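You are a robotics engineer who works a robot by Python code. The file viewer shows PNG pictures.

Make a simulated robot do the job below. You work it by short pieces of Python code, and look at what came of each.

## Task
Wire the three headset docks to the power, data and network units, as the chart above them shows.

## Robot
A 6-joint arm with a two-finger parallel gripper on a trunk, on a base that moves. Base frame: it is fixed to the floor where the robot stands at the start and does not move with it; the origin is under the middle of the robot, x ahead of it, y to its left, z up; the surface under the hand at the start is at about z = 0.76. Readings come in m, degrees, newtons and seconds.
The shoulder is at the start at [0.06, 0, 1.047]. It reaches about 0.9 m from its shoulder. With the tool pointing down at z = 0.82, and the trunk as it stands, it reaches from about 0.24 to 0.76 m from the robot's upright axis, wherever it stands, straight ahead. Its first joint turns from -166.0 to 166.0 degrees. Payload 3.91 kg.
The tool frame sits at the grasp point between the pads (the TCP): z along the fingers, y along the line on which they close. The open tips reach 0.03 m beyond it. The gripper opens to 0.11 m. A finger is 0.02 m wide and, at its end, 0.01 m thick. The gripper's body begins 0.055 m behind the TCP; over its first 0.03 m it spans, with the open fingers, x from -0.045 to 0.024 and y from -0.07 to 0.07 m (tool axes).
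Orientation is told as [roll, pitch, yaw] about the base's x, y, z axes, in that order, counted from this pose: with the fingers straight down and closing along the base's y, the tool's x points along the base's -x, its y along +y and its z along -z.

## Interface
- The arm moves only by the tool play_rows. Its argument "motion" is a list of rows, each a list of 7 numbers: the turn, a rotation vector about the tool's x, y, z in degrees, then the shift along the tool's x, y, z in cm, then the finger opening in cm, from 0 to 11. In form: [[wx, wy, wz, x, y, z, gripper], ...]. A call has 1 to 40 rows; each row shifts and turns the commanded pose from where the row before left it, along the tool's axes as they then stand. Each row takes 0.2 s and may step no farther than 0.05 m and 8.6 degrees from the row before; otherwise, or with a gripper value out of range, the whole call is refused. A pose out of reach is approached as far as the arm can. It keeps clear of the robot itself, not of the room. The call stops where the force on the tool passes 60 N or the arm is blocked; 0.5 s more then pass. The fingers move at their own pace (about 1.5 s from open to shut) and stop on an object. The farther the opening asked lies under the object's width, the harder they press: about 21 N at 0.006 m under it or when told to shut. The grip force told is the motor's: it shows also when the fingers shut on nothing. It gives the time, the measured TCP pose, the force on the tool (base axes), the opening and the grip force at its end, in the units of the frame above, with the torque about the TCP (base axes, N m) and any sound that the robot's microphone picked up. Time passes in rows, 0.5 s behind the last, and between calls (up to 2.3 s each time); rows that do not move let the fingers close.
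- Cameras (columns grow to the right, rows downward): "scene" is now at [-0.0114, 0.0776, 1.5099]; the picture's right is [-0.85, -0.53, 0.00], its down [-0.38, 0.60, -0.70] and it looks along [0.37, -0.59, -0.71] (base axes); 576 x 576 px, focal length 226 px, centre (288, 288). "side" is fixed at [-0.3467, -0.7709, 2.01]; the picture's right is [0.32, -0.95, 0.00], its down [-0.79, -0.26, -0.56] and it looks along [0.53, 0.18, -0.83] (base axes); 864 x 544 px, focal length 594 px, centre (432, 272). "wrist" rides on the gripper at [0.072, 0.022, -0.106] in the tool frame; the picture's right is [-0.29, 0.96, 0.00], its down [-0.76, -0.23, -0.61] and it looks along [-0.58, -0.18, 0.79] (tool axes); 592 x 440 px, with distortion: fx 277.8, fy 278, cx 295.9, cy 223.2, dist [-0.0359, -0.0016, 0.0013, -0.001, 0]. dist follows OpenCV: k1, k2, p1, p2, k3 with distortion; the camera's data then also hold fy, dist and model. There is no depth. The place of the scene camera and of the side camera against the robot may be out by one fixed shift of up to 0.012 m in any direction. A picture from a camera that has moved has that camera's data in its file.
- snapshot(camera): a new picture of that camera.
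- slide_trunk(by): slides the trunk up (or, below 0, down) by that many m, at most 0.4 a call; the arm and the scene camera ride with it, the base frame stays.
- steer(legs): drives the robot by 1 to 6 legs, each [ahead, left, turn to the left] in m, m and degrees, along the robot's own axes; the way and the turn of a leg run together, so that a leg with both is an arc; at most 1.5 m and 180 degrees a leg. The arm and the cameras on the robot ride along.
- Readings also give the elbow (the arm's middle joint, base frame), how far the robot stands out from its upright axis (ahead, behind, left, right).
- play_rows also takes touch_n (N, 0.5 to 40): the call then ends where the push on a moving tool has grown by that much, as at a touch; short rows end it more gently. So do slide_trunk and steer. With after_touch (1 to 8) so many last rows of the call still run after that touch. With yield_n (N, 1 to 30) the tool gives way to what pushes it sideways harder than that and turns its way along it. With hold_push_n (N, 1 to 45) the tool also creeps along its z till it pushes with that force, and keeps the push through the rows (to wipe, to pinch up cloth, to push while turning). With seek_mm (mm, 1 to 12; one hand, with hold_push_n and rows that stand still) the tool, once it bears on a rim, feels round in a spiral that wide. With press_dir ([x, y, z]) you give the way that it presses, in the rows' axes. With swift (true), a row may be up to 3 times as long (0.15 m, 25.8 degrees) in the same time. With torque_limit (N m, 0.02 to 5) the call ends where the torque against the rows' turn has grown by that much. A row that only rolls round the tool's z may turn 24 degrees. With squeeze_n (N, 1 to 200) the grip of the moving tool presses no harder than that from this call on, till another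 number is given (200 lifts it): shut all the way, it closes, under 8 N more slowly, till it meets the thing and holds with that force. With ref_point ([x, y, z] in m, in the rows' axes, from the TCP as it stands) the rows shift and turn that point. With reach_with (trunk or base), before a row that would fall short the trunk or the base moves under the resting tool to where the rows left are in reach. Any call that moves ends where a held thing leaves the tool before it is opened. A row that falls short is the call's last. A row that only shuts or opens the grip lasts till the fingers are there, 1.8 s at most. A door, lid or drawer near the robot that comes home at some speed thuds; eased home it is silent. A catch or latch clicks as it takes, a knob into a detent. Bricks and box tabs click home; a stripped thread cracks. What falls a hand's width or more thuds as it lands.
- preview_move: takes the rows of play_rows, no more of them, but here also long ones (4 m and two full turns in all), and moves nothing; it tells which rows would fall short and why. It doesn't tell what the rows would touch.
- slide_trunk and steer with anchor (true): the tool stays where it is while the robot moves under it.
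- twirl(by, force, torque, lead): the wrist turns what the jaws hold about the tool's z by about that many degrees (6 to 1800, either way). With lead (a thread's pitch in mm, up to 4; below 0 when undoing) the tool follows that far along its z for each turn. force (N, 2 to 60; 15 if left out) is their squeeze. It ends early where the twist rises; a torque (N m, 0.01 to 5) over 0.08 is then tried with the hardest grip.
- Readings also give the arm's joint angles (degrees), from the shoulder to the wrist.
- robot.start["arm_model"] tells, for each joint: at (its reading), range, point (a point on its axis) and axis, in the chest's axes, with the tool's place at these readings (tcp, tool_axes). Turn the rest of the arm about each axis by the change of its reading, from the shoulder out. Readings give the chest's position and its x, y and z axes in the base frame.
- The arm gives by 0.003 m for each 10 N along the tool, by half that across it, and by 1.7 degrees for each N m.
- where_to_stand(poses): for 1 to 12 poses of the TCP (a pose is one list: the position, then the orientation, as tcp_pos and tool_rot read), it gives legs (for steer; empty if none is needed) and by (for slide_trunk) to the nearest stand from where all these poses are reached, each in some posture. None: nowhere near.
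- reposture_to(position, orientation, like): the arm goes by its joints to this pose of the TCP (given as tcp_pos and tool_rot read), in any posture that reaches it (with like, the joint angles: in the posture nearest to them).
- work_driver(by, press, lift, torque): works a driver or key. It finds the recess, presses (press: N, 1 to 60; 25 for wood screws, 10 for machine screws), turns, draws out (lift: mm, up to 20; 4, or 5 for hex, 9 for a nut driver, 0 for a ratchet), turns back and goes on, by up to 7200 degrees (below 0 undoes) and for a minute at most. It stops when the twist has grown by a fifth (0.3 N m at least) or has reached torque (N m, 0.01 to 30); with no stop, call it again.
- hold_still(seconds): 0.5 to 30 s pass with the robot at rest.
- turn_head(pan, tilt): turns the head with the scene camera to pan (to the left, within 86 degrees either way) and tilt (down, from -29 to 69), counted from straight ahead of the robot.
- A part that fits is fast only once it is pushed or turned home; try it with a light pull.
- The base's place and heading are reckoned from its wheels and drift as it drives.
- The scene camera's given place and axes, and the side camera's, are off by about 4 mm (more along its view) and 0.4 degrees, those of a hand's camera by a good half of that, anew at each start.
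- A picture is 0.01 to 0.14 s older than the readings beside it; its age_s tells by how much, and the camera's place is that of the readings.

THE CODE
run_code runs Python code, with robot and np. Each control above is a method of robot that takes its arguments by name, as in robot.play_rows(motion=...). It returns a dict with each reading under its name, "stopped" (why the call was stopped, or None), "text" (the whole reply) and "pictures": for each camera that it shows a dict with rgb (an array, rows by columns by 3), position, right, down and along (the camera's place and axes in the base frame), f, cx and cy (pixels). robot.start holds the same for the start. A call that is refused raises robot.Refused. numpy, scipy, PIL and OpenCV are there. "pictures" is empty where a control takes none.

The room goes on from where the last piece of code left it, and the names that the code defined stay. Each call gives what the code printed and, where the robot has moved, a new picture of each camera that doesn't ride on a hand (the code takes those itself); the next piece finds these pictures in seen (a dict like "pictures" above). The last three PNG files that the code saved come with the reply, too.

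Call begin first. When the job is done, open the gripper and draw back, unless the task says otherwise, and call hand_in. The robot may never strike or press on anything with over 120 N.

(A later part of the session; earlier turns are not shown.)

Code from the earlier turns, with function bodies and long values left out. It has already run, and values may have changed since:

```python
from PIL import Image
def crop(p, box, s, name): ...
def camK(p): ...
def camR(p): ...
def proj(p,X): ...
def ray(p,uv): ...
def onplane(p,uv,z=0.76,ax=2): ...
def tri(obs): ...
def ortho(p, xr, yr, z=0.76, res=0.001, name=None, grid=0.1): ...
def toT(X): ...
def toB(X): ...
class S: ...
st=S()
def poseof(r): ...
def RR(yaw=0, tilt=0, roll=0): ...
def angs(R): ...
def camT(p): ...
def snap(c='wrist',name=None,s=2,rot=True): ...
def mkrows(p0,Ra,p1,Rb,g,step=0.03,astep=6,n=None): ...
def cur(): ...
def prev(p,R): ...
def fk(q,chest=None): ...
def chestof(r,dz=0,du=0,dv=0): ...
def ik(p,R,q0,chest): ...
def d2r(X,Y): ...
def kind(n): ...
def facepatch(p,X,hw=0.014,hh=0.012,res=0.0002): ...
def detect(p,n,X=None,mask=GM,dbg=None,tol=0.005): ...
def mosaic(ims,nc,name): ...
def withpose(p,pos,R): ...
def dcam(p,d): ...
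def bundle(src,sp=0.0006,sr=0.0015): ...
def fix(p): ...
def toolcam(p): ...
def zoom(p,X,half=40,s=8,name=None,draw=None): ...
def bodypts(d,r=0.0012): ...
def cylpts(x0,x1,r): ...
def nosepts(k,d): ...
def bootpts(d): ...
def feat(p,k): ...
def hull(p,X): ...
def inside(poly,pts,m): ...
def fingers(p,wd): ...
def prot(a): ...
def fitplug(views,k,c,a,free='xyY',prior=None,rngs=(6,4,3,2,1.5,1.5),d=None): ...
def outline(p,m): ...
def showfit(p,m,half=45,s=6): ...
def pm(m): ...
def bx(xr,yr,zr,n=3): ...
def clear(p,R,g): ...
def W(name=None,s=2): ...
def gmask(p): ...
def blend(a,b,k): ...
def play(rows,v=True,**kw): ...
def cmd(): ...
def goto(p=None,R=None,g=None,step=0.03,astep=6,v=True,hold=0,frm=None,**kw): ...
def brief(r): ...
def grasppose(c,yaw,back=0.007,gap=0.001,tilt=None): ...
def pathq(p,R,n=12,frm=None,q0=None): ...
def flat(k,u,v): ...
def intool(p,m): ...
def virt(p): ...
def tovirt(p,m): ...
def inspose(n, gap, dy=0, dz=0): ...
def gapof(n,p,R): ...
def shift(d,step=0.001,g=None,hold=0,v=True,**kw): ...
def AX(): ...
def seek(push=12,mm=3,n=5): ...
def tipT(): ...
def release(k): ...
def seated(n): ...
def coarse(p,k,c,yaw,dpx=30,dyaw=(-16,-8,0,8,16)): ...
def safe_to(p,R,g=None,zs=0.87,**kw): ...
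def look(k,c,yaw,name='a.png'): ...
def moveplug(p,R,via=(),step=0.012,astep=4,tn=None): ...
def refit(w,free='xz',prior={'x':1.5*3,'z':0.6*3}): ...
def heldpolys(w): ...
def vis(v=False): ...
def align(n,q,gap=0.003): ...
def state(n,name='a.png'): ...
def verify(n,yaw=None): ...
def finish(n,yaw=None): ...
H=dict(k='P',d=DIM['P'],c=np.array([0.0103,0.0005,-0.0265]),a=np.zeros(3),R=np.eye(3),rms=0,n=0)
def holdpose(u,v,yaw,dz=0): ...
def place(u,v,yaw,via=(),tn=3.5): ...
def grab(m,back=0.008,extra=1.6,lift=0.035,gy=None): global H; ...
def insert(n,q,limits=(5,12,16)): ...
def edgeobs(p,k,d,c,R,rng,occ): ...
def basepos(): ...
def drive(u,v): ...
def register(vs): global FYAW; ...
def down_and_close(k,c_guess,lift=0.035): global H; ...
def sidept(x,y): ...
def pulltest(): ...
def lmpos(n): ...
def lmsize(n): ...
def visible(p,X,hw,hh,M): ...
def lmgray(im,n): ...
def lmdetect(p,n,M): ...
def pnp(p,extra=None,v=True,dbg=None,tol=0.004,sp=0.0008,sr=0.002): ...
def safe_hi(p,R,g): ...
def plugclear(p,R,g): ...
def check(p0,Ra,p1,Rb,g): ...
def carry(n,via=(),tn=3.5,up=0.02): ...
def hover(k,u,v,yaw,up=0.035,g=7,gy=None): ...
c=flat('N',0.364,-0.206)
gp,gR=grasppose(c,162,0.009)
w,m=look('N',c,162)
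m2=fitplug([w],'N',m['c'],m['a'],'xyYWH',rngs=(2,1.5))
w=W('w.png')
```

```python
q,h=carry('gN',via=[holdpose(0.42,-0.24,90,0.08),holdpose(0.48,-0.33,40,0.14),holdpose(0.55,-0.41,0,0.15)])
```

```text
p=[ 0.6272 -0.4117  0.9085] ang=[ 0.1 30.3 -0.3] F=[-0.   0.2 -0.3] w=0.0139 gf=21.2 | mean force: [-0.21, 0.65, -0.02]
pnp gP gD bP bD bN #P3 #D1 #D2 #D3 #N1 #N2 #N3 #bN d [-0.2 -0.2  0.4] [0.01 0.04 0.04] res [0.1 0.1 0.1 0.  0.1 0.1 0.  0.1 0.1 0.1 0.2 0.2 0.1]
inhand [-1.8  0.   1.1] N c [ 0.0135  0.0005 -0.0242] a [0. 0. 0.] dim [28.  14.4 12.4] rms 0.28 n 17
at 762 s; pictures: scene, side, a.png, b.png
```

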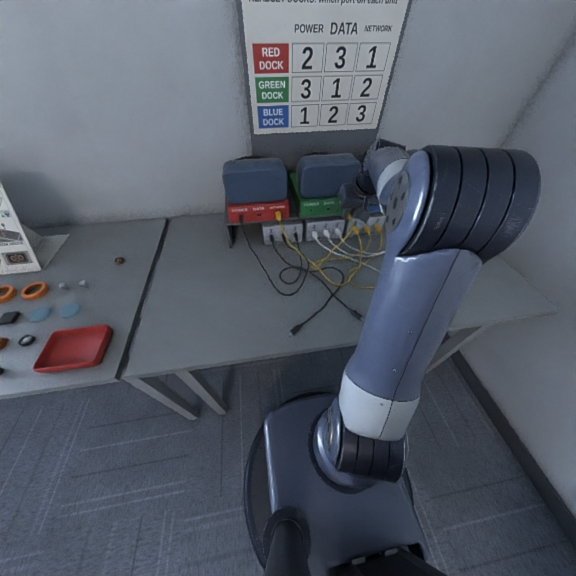

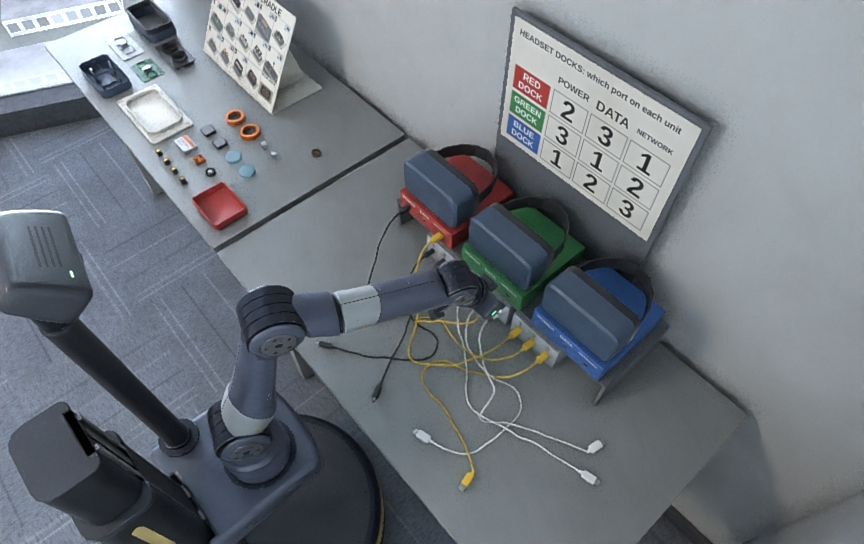

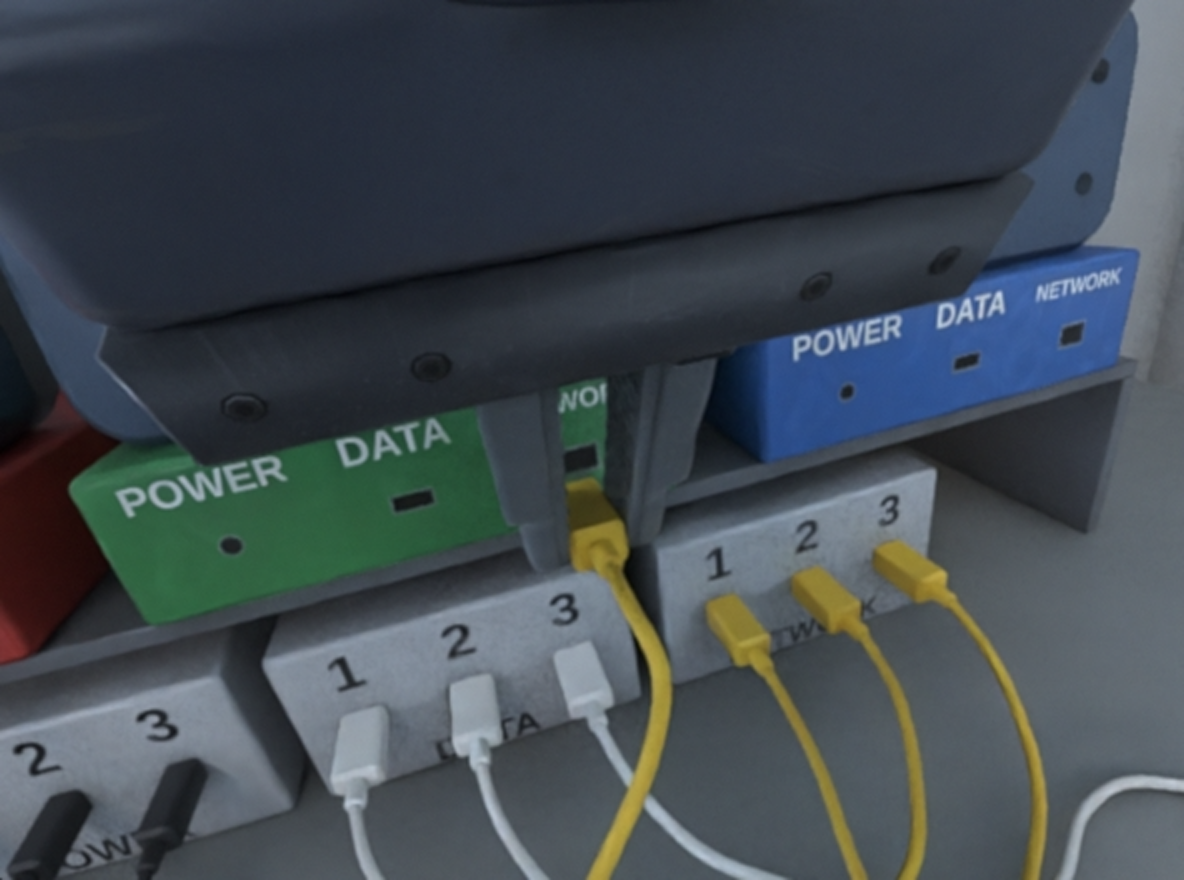

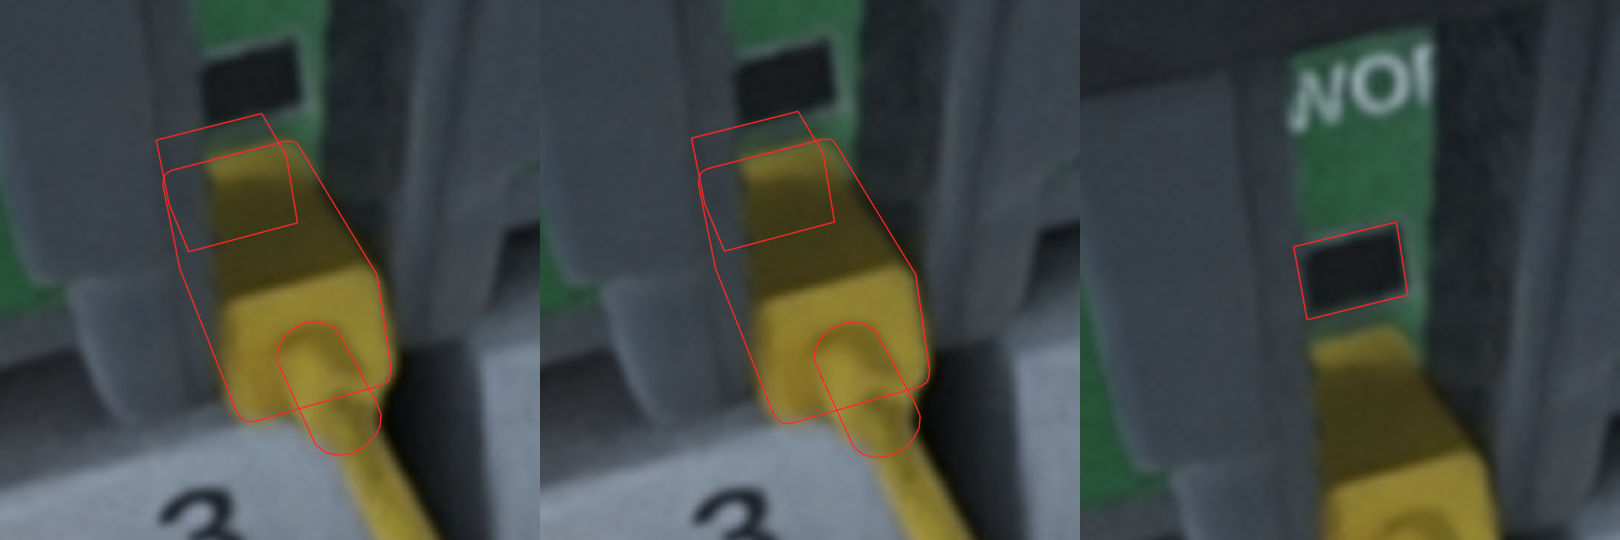

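```python
ok=insert('gN',q); print(ok)
if ok: finish('gN')
```

```text
align [-2.7  0.5  1.1] [ 0.2 29.8  0.3] 14
align [-3.6 -0.2 -0.6] [ 0.2 30.1 -0.3] 14
p=[ 0.6499 -0.4205  0.9075] ang=[ 0.1 29.7  0.2] F=[ 1.  -0.5 -2. ] w=0.0139 gf=21.2 | stopped in row 15: the force on the tool changed by as much as was asked; the commanded pose now lies on the row's line, as far along as the tool got
tip in port [ 6.7 -0.3 -0.4] [ 0.2 29.7  0.1]
p=[ 0.6544 -0.4199  0.9081] ang=[-0.1 29.5  0.3] F=[-3.2 -0.8 -0.9] w=0.0139 gf=21.1 | heard: snap | stopped in row 15: the force on the tool changed by as much as was asked; the commanded pose now lies on the row's line, as far along as the tool got
tip in port [12.4 -0.5 -0.5] [-0.1 29.5  0.3]
tip in port [12.5 -0.5 -0.5] [-0.1 29.5  0.3]
True
p=[ 0.6542 -0.4199  0.9078] ang=[-0.  30.   0.3] F=[ 1.  -0.7  0.4] w=0.0139 gf=20.9 | stopped in row 6: the force on the tool changed by as much as was asked; the commanded pose now lies on the row's line, as far along as the tool got
p=[ 0.6542 -0.4199  0.9078] ang=[-0.  30.   0.3] F=[ 0.5  0.1 -1. ] w=0.0139 gf=21.3 | stopped in row 4: the force on the tool changed by as much as was asked; the commanded pose now lies on the row's line, as far along as the tool got
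pull: stopped True moved mm [-0. -0. -0.] F [ 0.5  0.1 -1. ]
p=[ 0.6428 -0.4199  0.9455] ang=[-0.  30.   0.3] F=[-0.1  0.3 -0.4] w=0.0240 gf=0.0
pnp gP bP #D2 #D3 #gN d [-0.6 -0.2  0.8] [-0.09 -0.05  0.01] res [0.  0.1 0.1 0.1 0.1]
gN off seat mm [0.3 0.  0.6] pitch -0.2 73
at 779 s; pictures: scene, side, a.png, b.png
```

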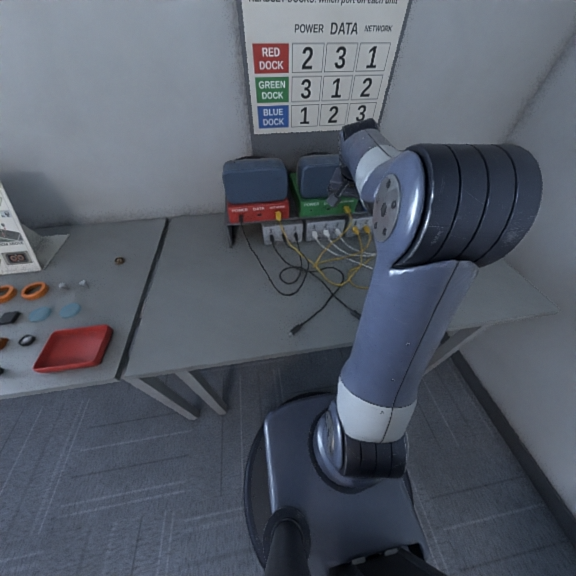

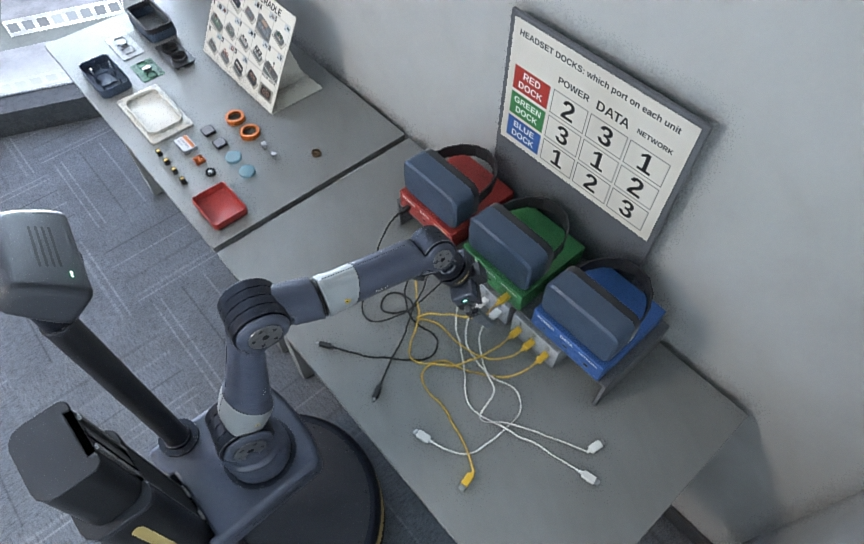

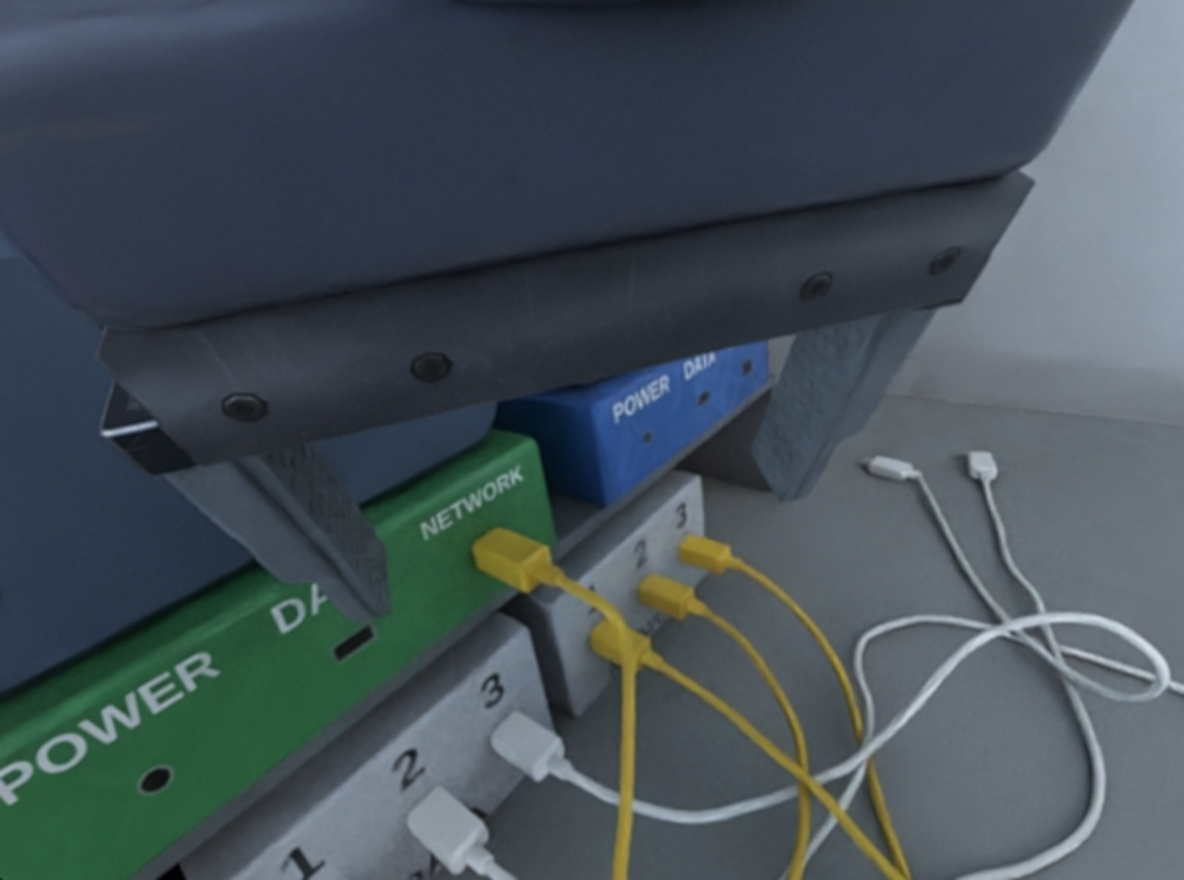

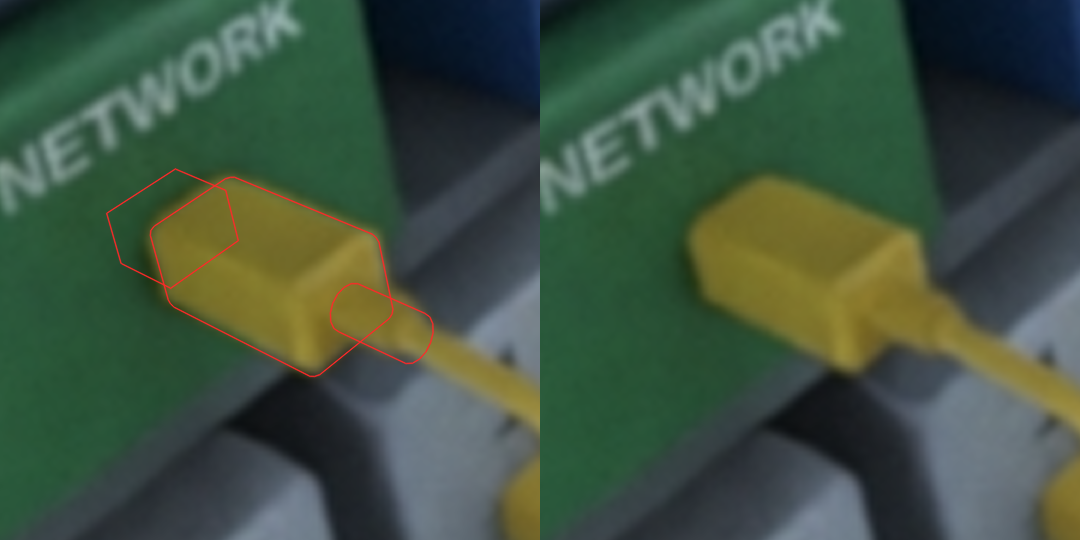

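```python
safe_to([0.50,-0.26,0.98],RR(0,15),g=11,zs=0.97); play([[0,0,0,0,0,0,11]],v=False)
w=W('a.png')
o=ortho(w,(0.28,0.70),(-0.50,-0.02),z=0.763,res=0.0005,name='b.png',grid=0.05)
s=snap('side'); o=ortho(s,(0.26,0.72),(-0.85,-0.02),z=0.763,res=0.0007,name='c.png',grid=0.05)
```

```text
at 782 s; pictures: scene, side, a.png, b.png, c.png
```

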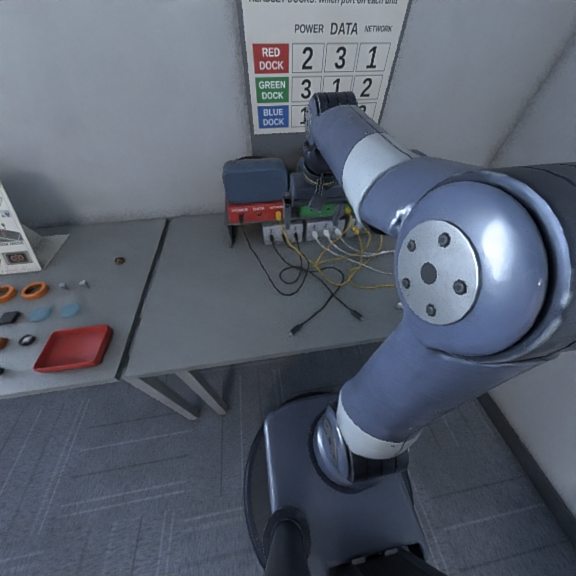

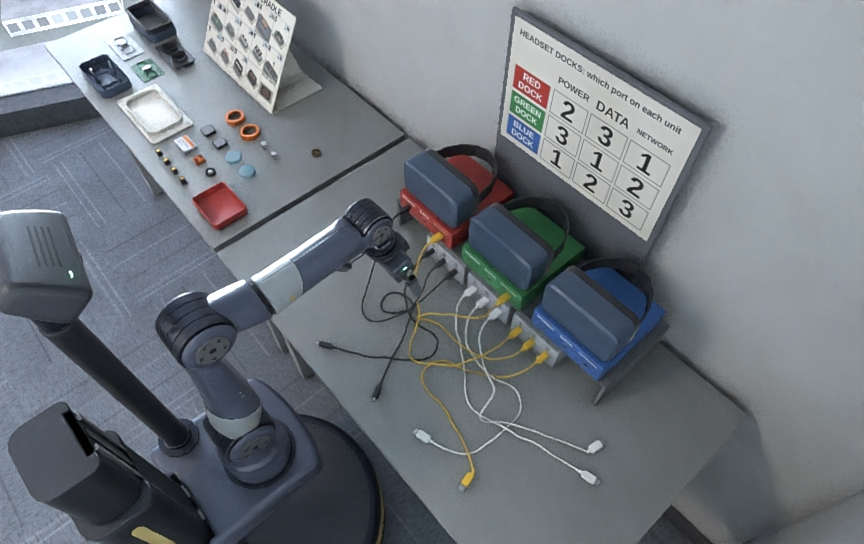

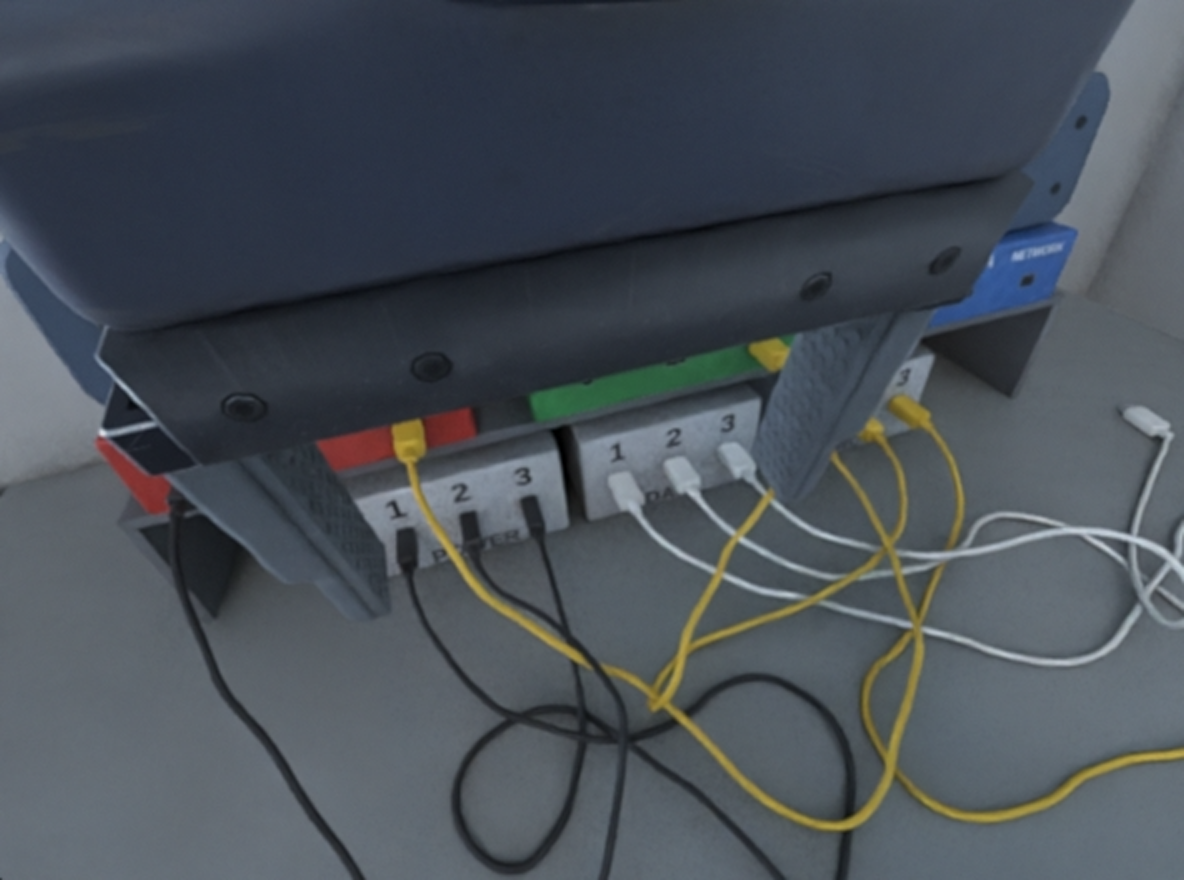

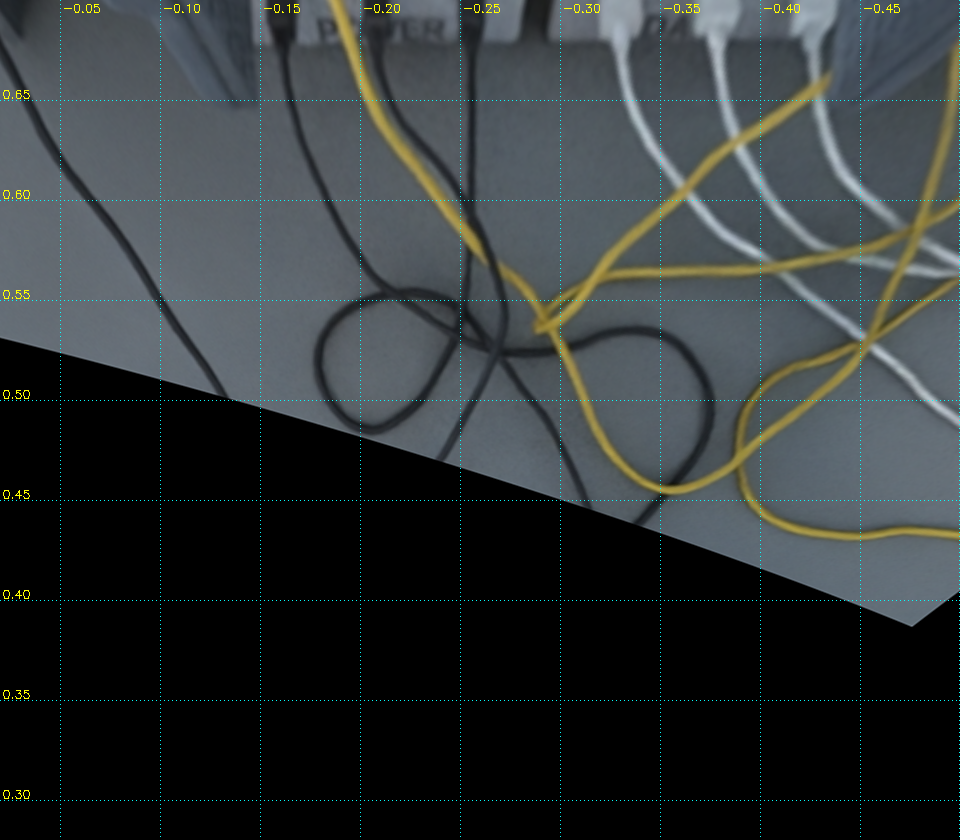

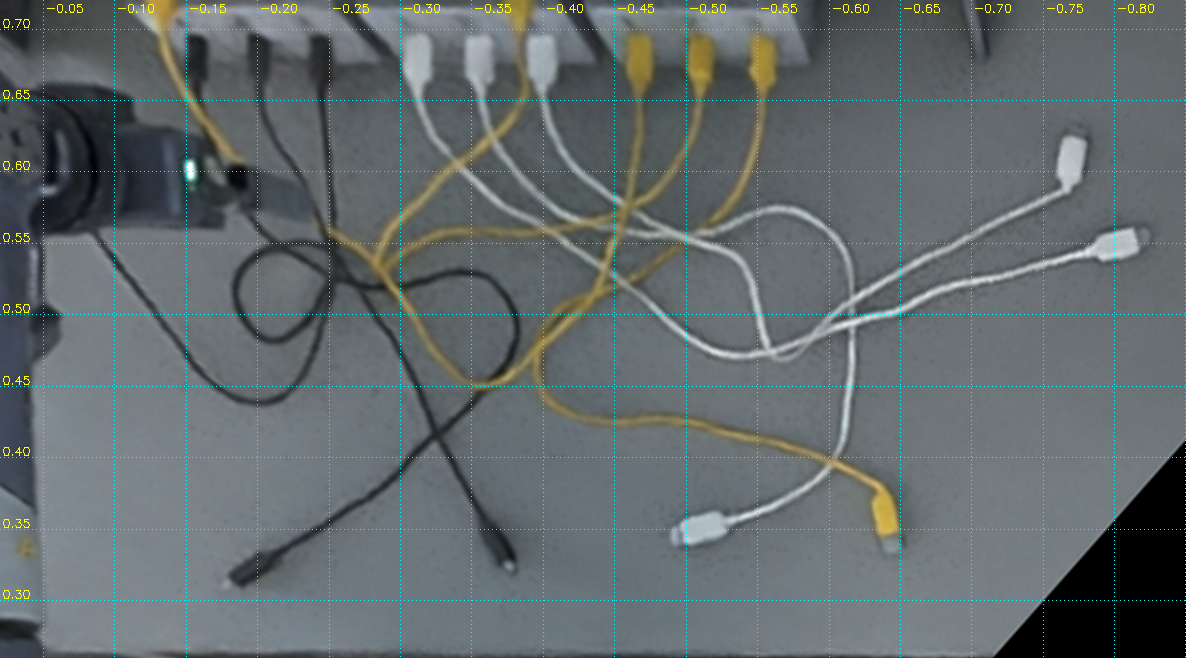

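```python
m=hover('P',0.340,-0.367,-148); pm(m)
```

```text
P c [ 0.3467 -0.366   0.7655] a [-147.2    0.     0. ] dim [28. 11. 11.] rms 0.44 n 81
P c [ 0.3467 -0.366   0.7655] a [-147.2    0.     0. ] dim [28. 11. 11.] rms 0.44 n 81
at 791 s; pictures: scene, side, a.png, b.png
```

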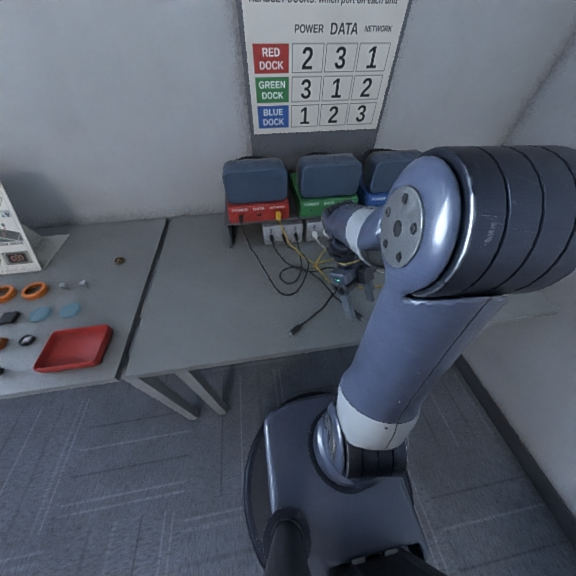

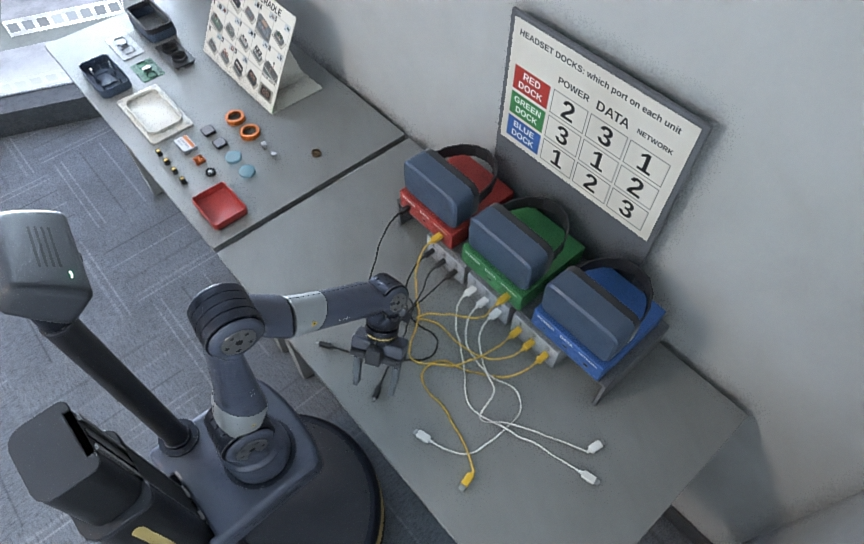

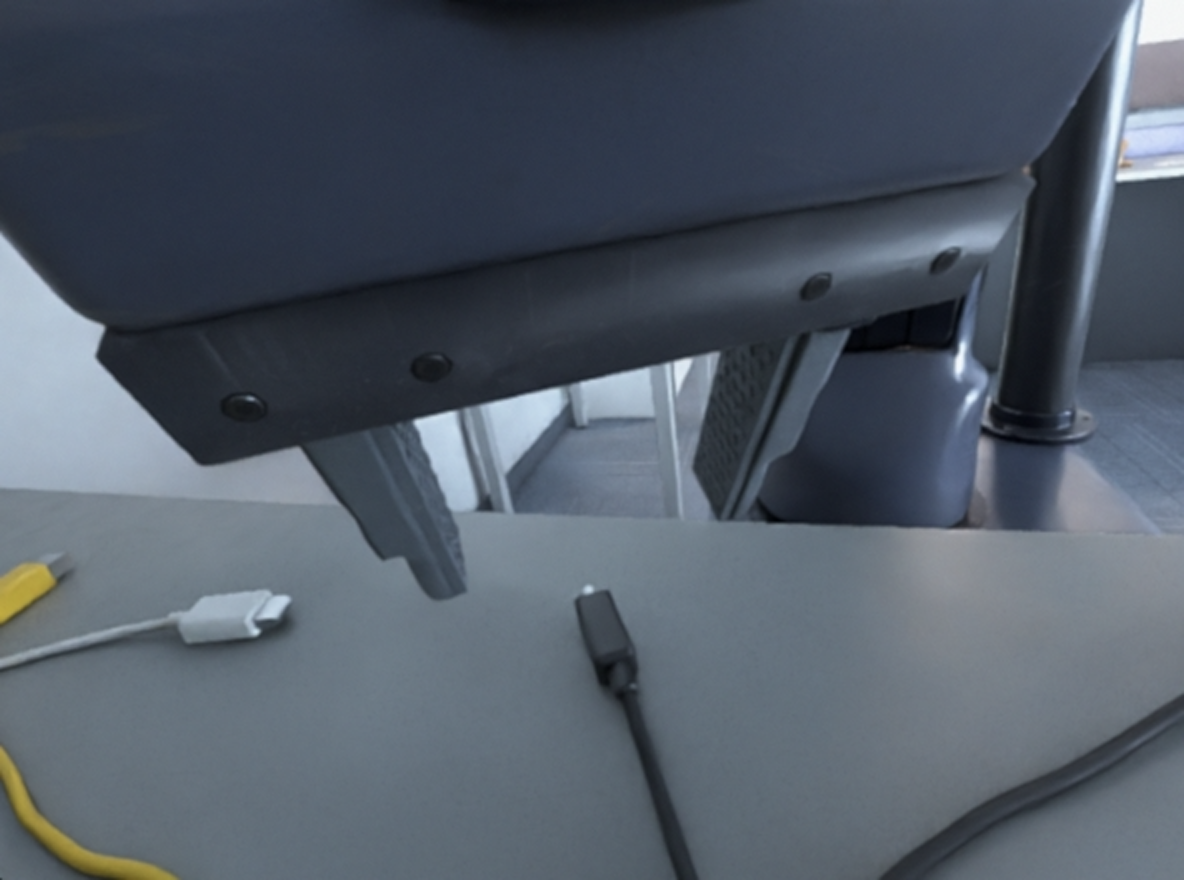

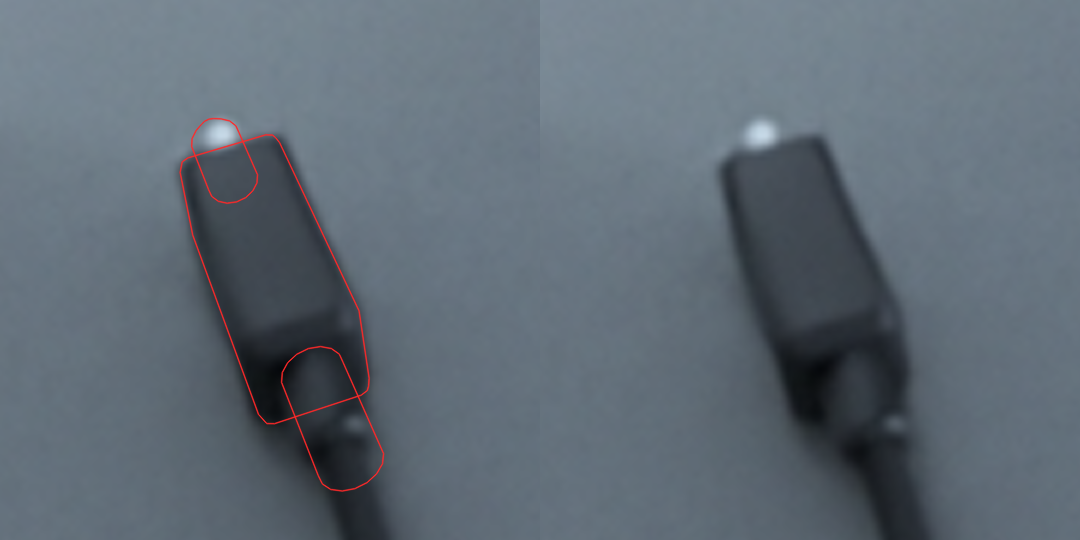

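```python
grab(m); print(H['c'], st.r['gripper_width'])
q,h=carry('gP',via=[holdpose(0.37,-0.37,-110,0.09),holdpose(0.44,-0.35,-50,0.15),holdpose(0.55,-0.31,0,0.16)])
```

```text
p=[ 0.3583 -0.3585  0.7898] ang=[-147.3   30.    -0.2] F=[-1.8 -0.9  2.2] w=0.0275 gf=0.1 | stopped in row 9: the force on the tool changed by as much as was asked; the commanded pose now lies on the row's line, as far along as the tool got
P c [ 0.0162 -0.0001 -0.026 ] a [0.4 0.  0. ] dim [28. 11. 11.] rms 0.41 n 75
p=[ 0.358  -0.3583  0.7898] ang=[-147.3   30.1   -0.1] F=[ 0.3 -0.6  1. ] w=0.0111 gf=21.4 | mean force: [-0.07, -0.34, 1.41]
inhand [-0.7  0.   0.4] P c [ 0.0155  0.0005 -0.0256] a [0. 0. 0.] dim [28. 11. 11.] rms 0.11 n 7
z 0.7902
[ 0.0162  0.0005 -0.026 ] 0.0111
p=[ 0.6253 -0.2969  0.9103] ang=[ 0.1 29.9  0. ] F=[-0.8 -0.   0. ] w=0.0111 gf=20.9 | mean force: [0.19, -0.02, 0.08]
pnp rD gD bP #P1 #P2 #P3 #D2 #D3 #N1 #N3 #bP d [0.6 0.7 0.1] [-0.1   0.02 -0.13] res [0.1 0.2 0.1 0.1 0.1 0.  0.2 0.1 0.1 0.1 0. ]
inhand [-0.9  0.   0.3] P c [ 0.0152  0.0005 -0.0257] a [0. 0. 0.] dim [28. 11. 11.] rms 0.14 n 9
at 814 s; pictures: scene, side, c.png, a.png, b.png
```

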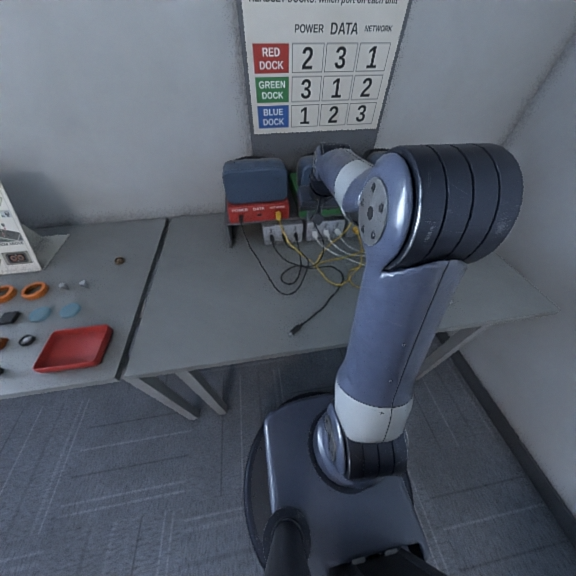

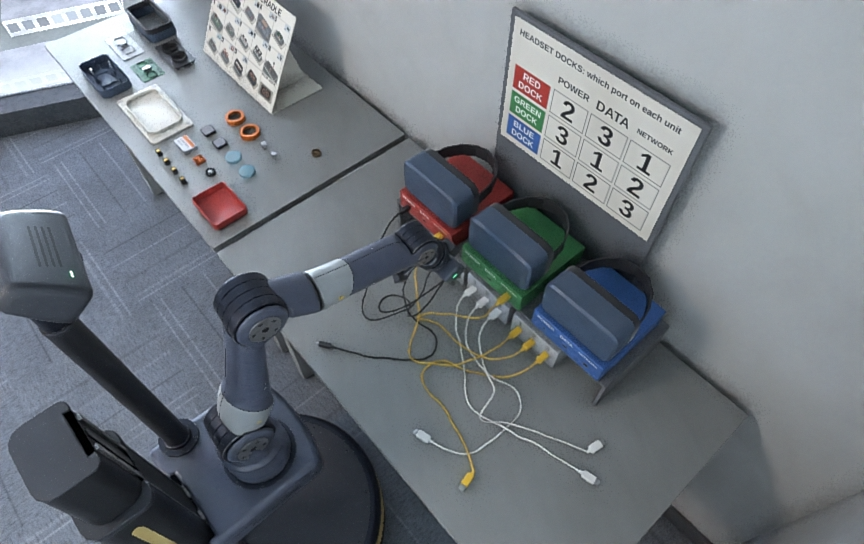

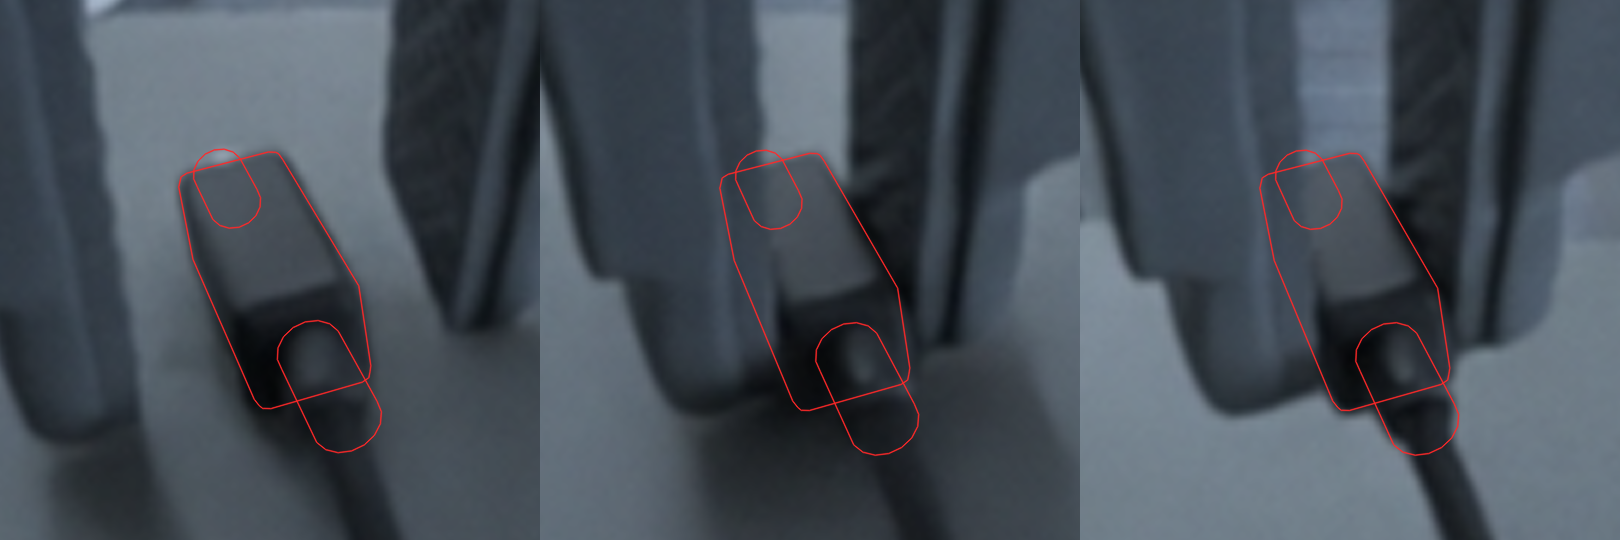

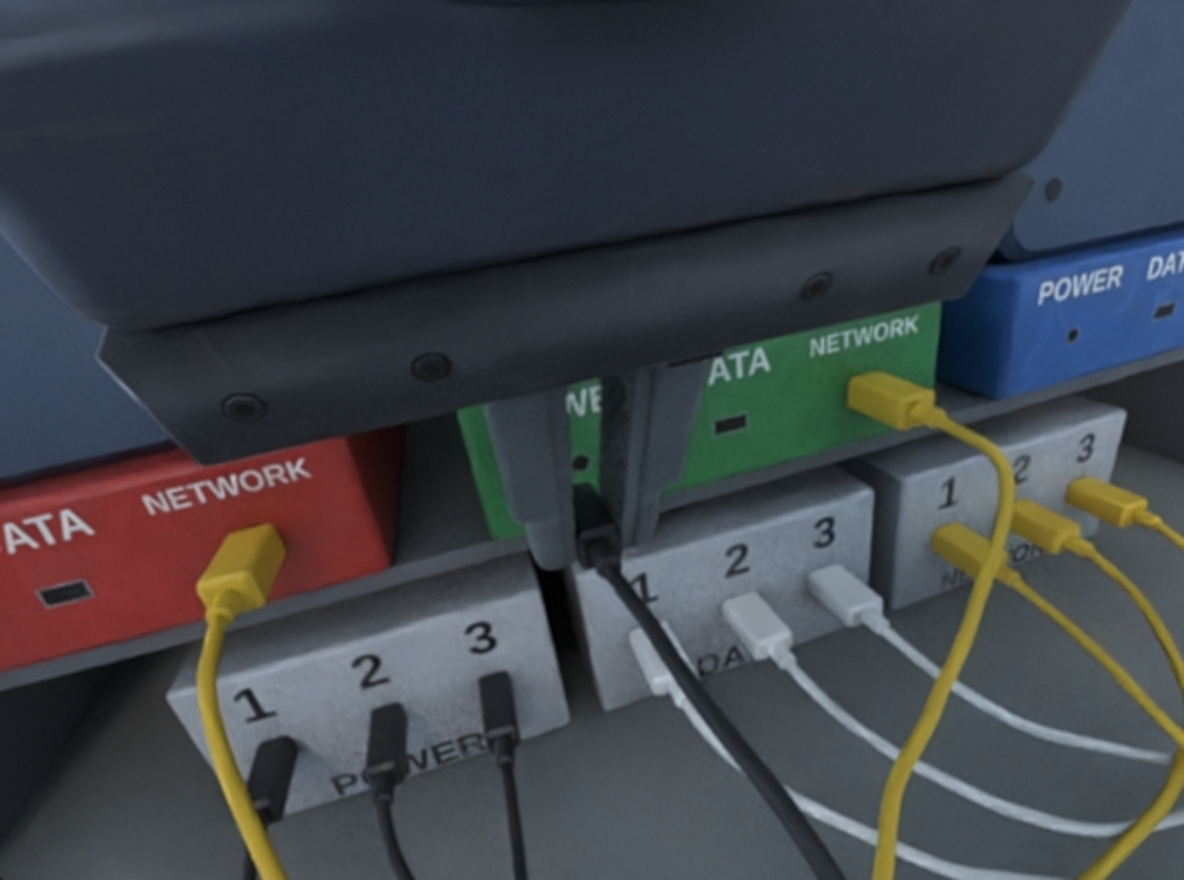

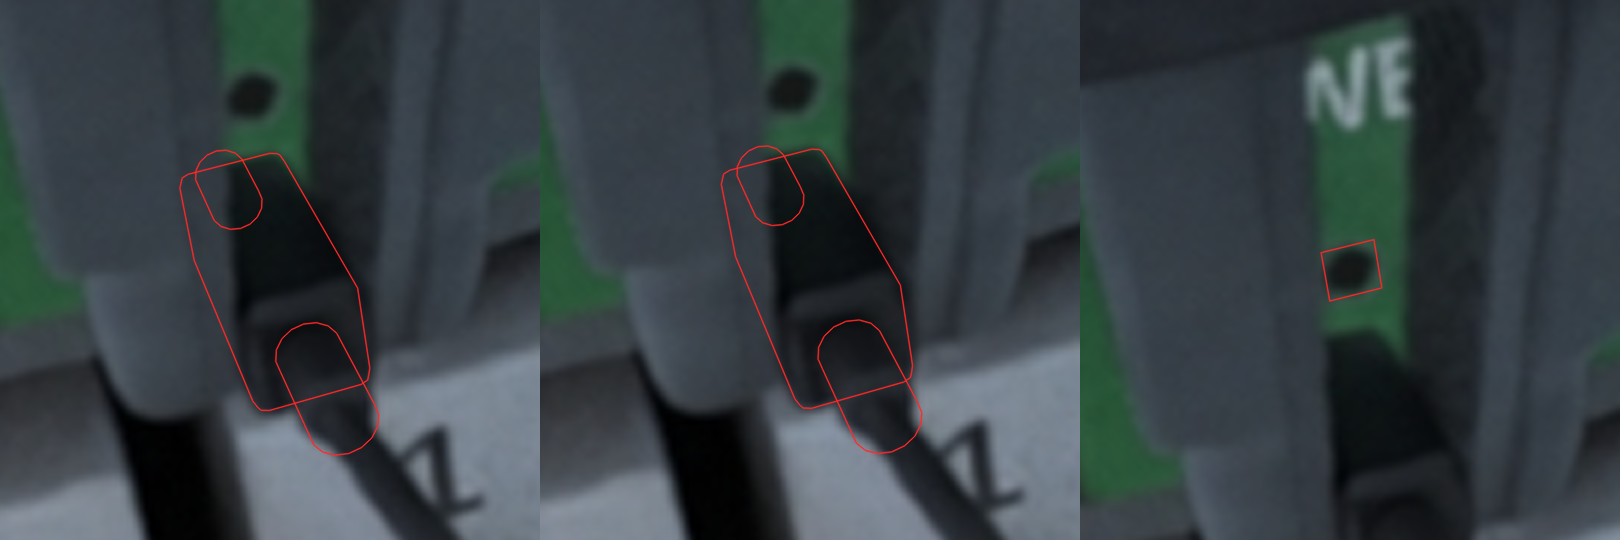

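```python
ok=insert('gP',q); print(ok)
if ok: finish('gP')
```

```text
align [-2.2  1.   0.3] [ 0.6 30.3 -0.2] 12
align [-3.8 -0.6 -0.6] [ 0.1 29.8 -0.1] 12
p=[ 0.6468 -0.3027  0.9091] ang=[-0.  29.7  0.2] F=[ 0.3 -0.6 -1.6] w=0.0111 gf=20.7 | stopped in row 14: the force on the tool changed by as much as was asked; the commanded pose now lies on the row's line, as far along as the tool got
tip in port [ 5.7 -0.2 -0.4] [-0.  29.7  0.1]
p=[ 0.6533 -0.3044  0.9102] ang=[ 0.2 29.2  0.3] F=[-3.6 -0.5 -1.6] w=0.0111 gf=21.5 | heard: snap | stopped in row 12: the force on the tool changed by as much as was asked; the commanded pose now lies on the row's line, as far along as the tool got
tip in port [11.8 -0.2 -0.5] [ 0.1 29.3  0.1]
tip in port [11.8 -0.2 -0.5] [ 0.1 29.3  0.1]
True
p=[ 0.6531 -0.3044  0.91  ] ang=[ 0.2 29.8  0.2] F=[ 1.5  2.  -1.3] w=0.0111 gf=21.1 | stopped in row 3: the force on the tool changed by as much as was asked; the commanded pose now lies on the row's line, as far along as the tool got
p=[ 0.653  -0.3045  0.9099] ang=[ 0.3 29.8  0.2] F=[ 1.   1.  -0.7] w=0.0111 gf=21.2 | stopped in row 4: the force on the tool changed by as much as was asked; the commanded pose now lies on the row's line, as far along as the tool got
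pull: stopped True moved mm [-0.  -0.1 -0. ] F [ 1.   1.  -0.7]
p=[ 0.6414 -0.3047  0.944 ] ang=[ 0.2 30.1  0.3] F=[0.4 0.8 0.1] w=0.0210 gf=0.3
pnp gD bP #P3 #D1 #rN #gP d [-0.2 -0.3 -0.5] [-0.16  0.02  0.01] res [0.3 0.1 0.  0.  0.  0.4]
gP off seat mm [1.4 0.  0.4] pitch 0.5 62
at 831 s; pictures: scene, side, a.png, b.png
```

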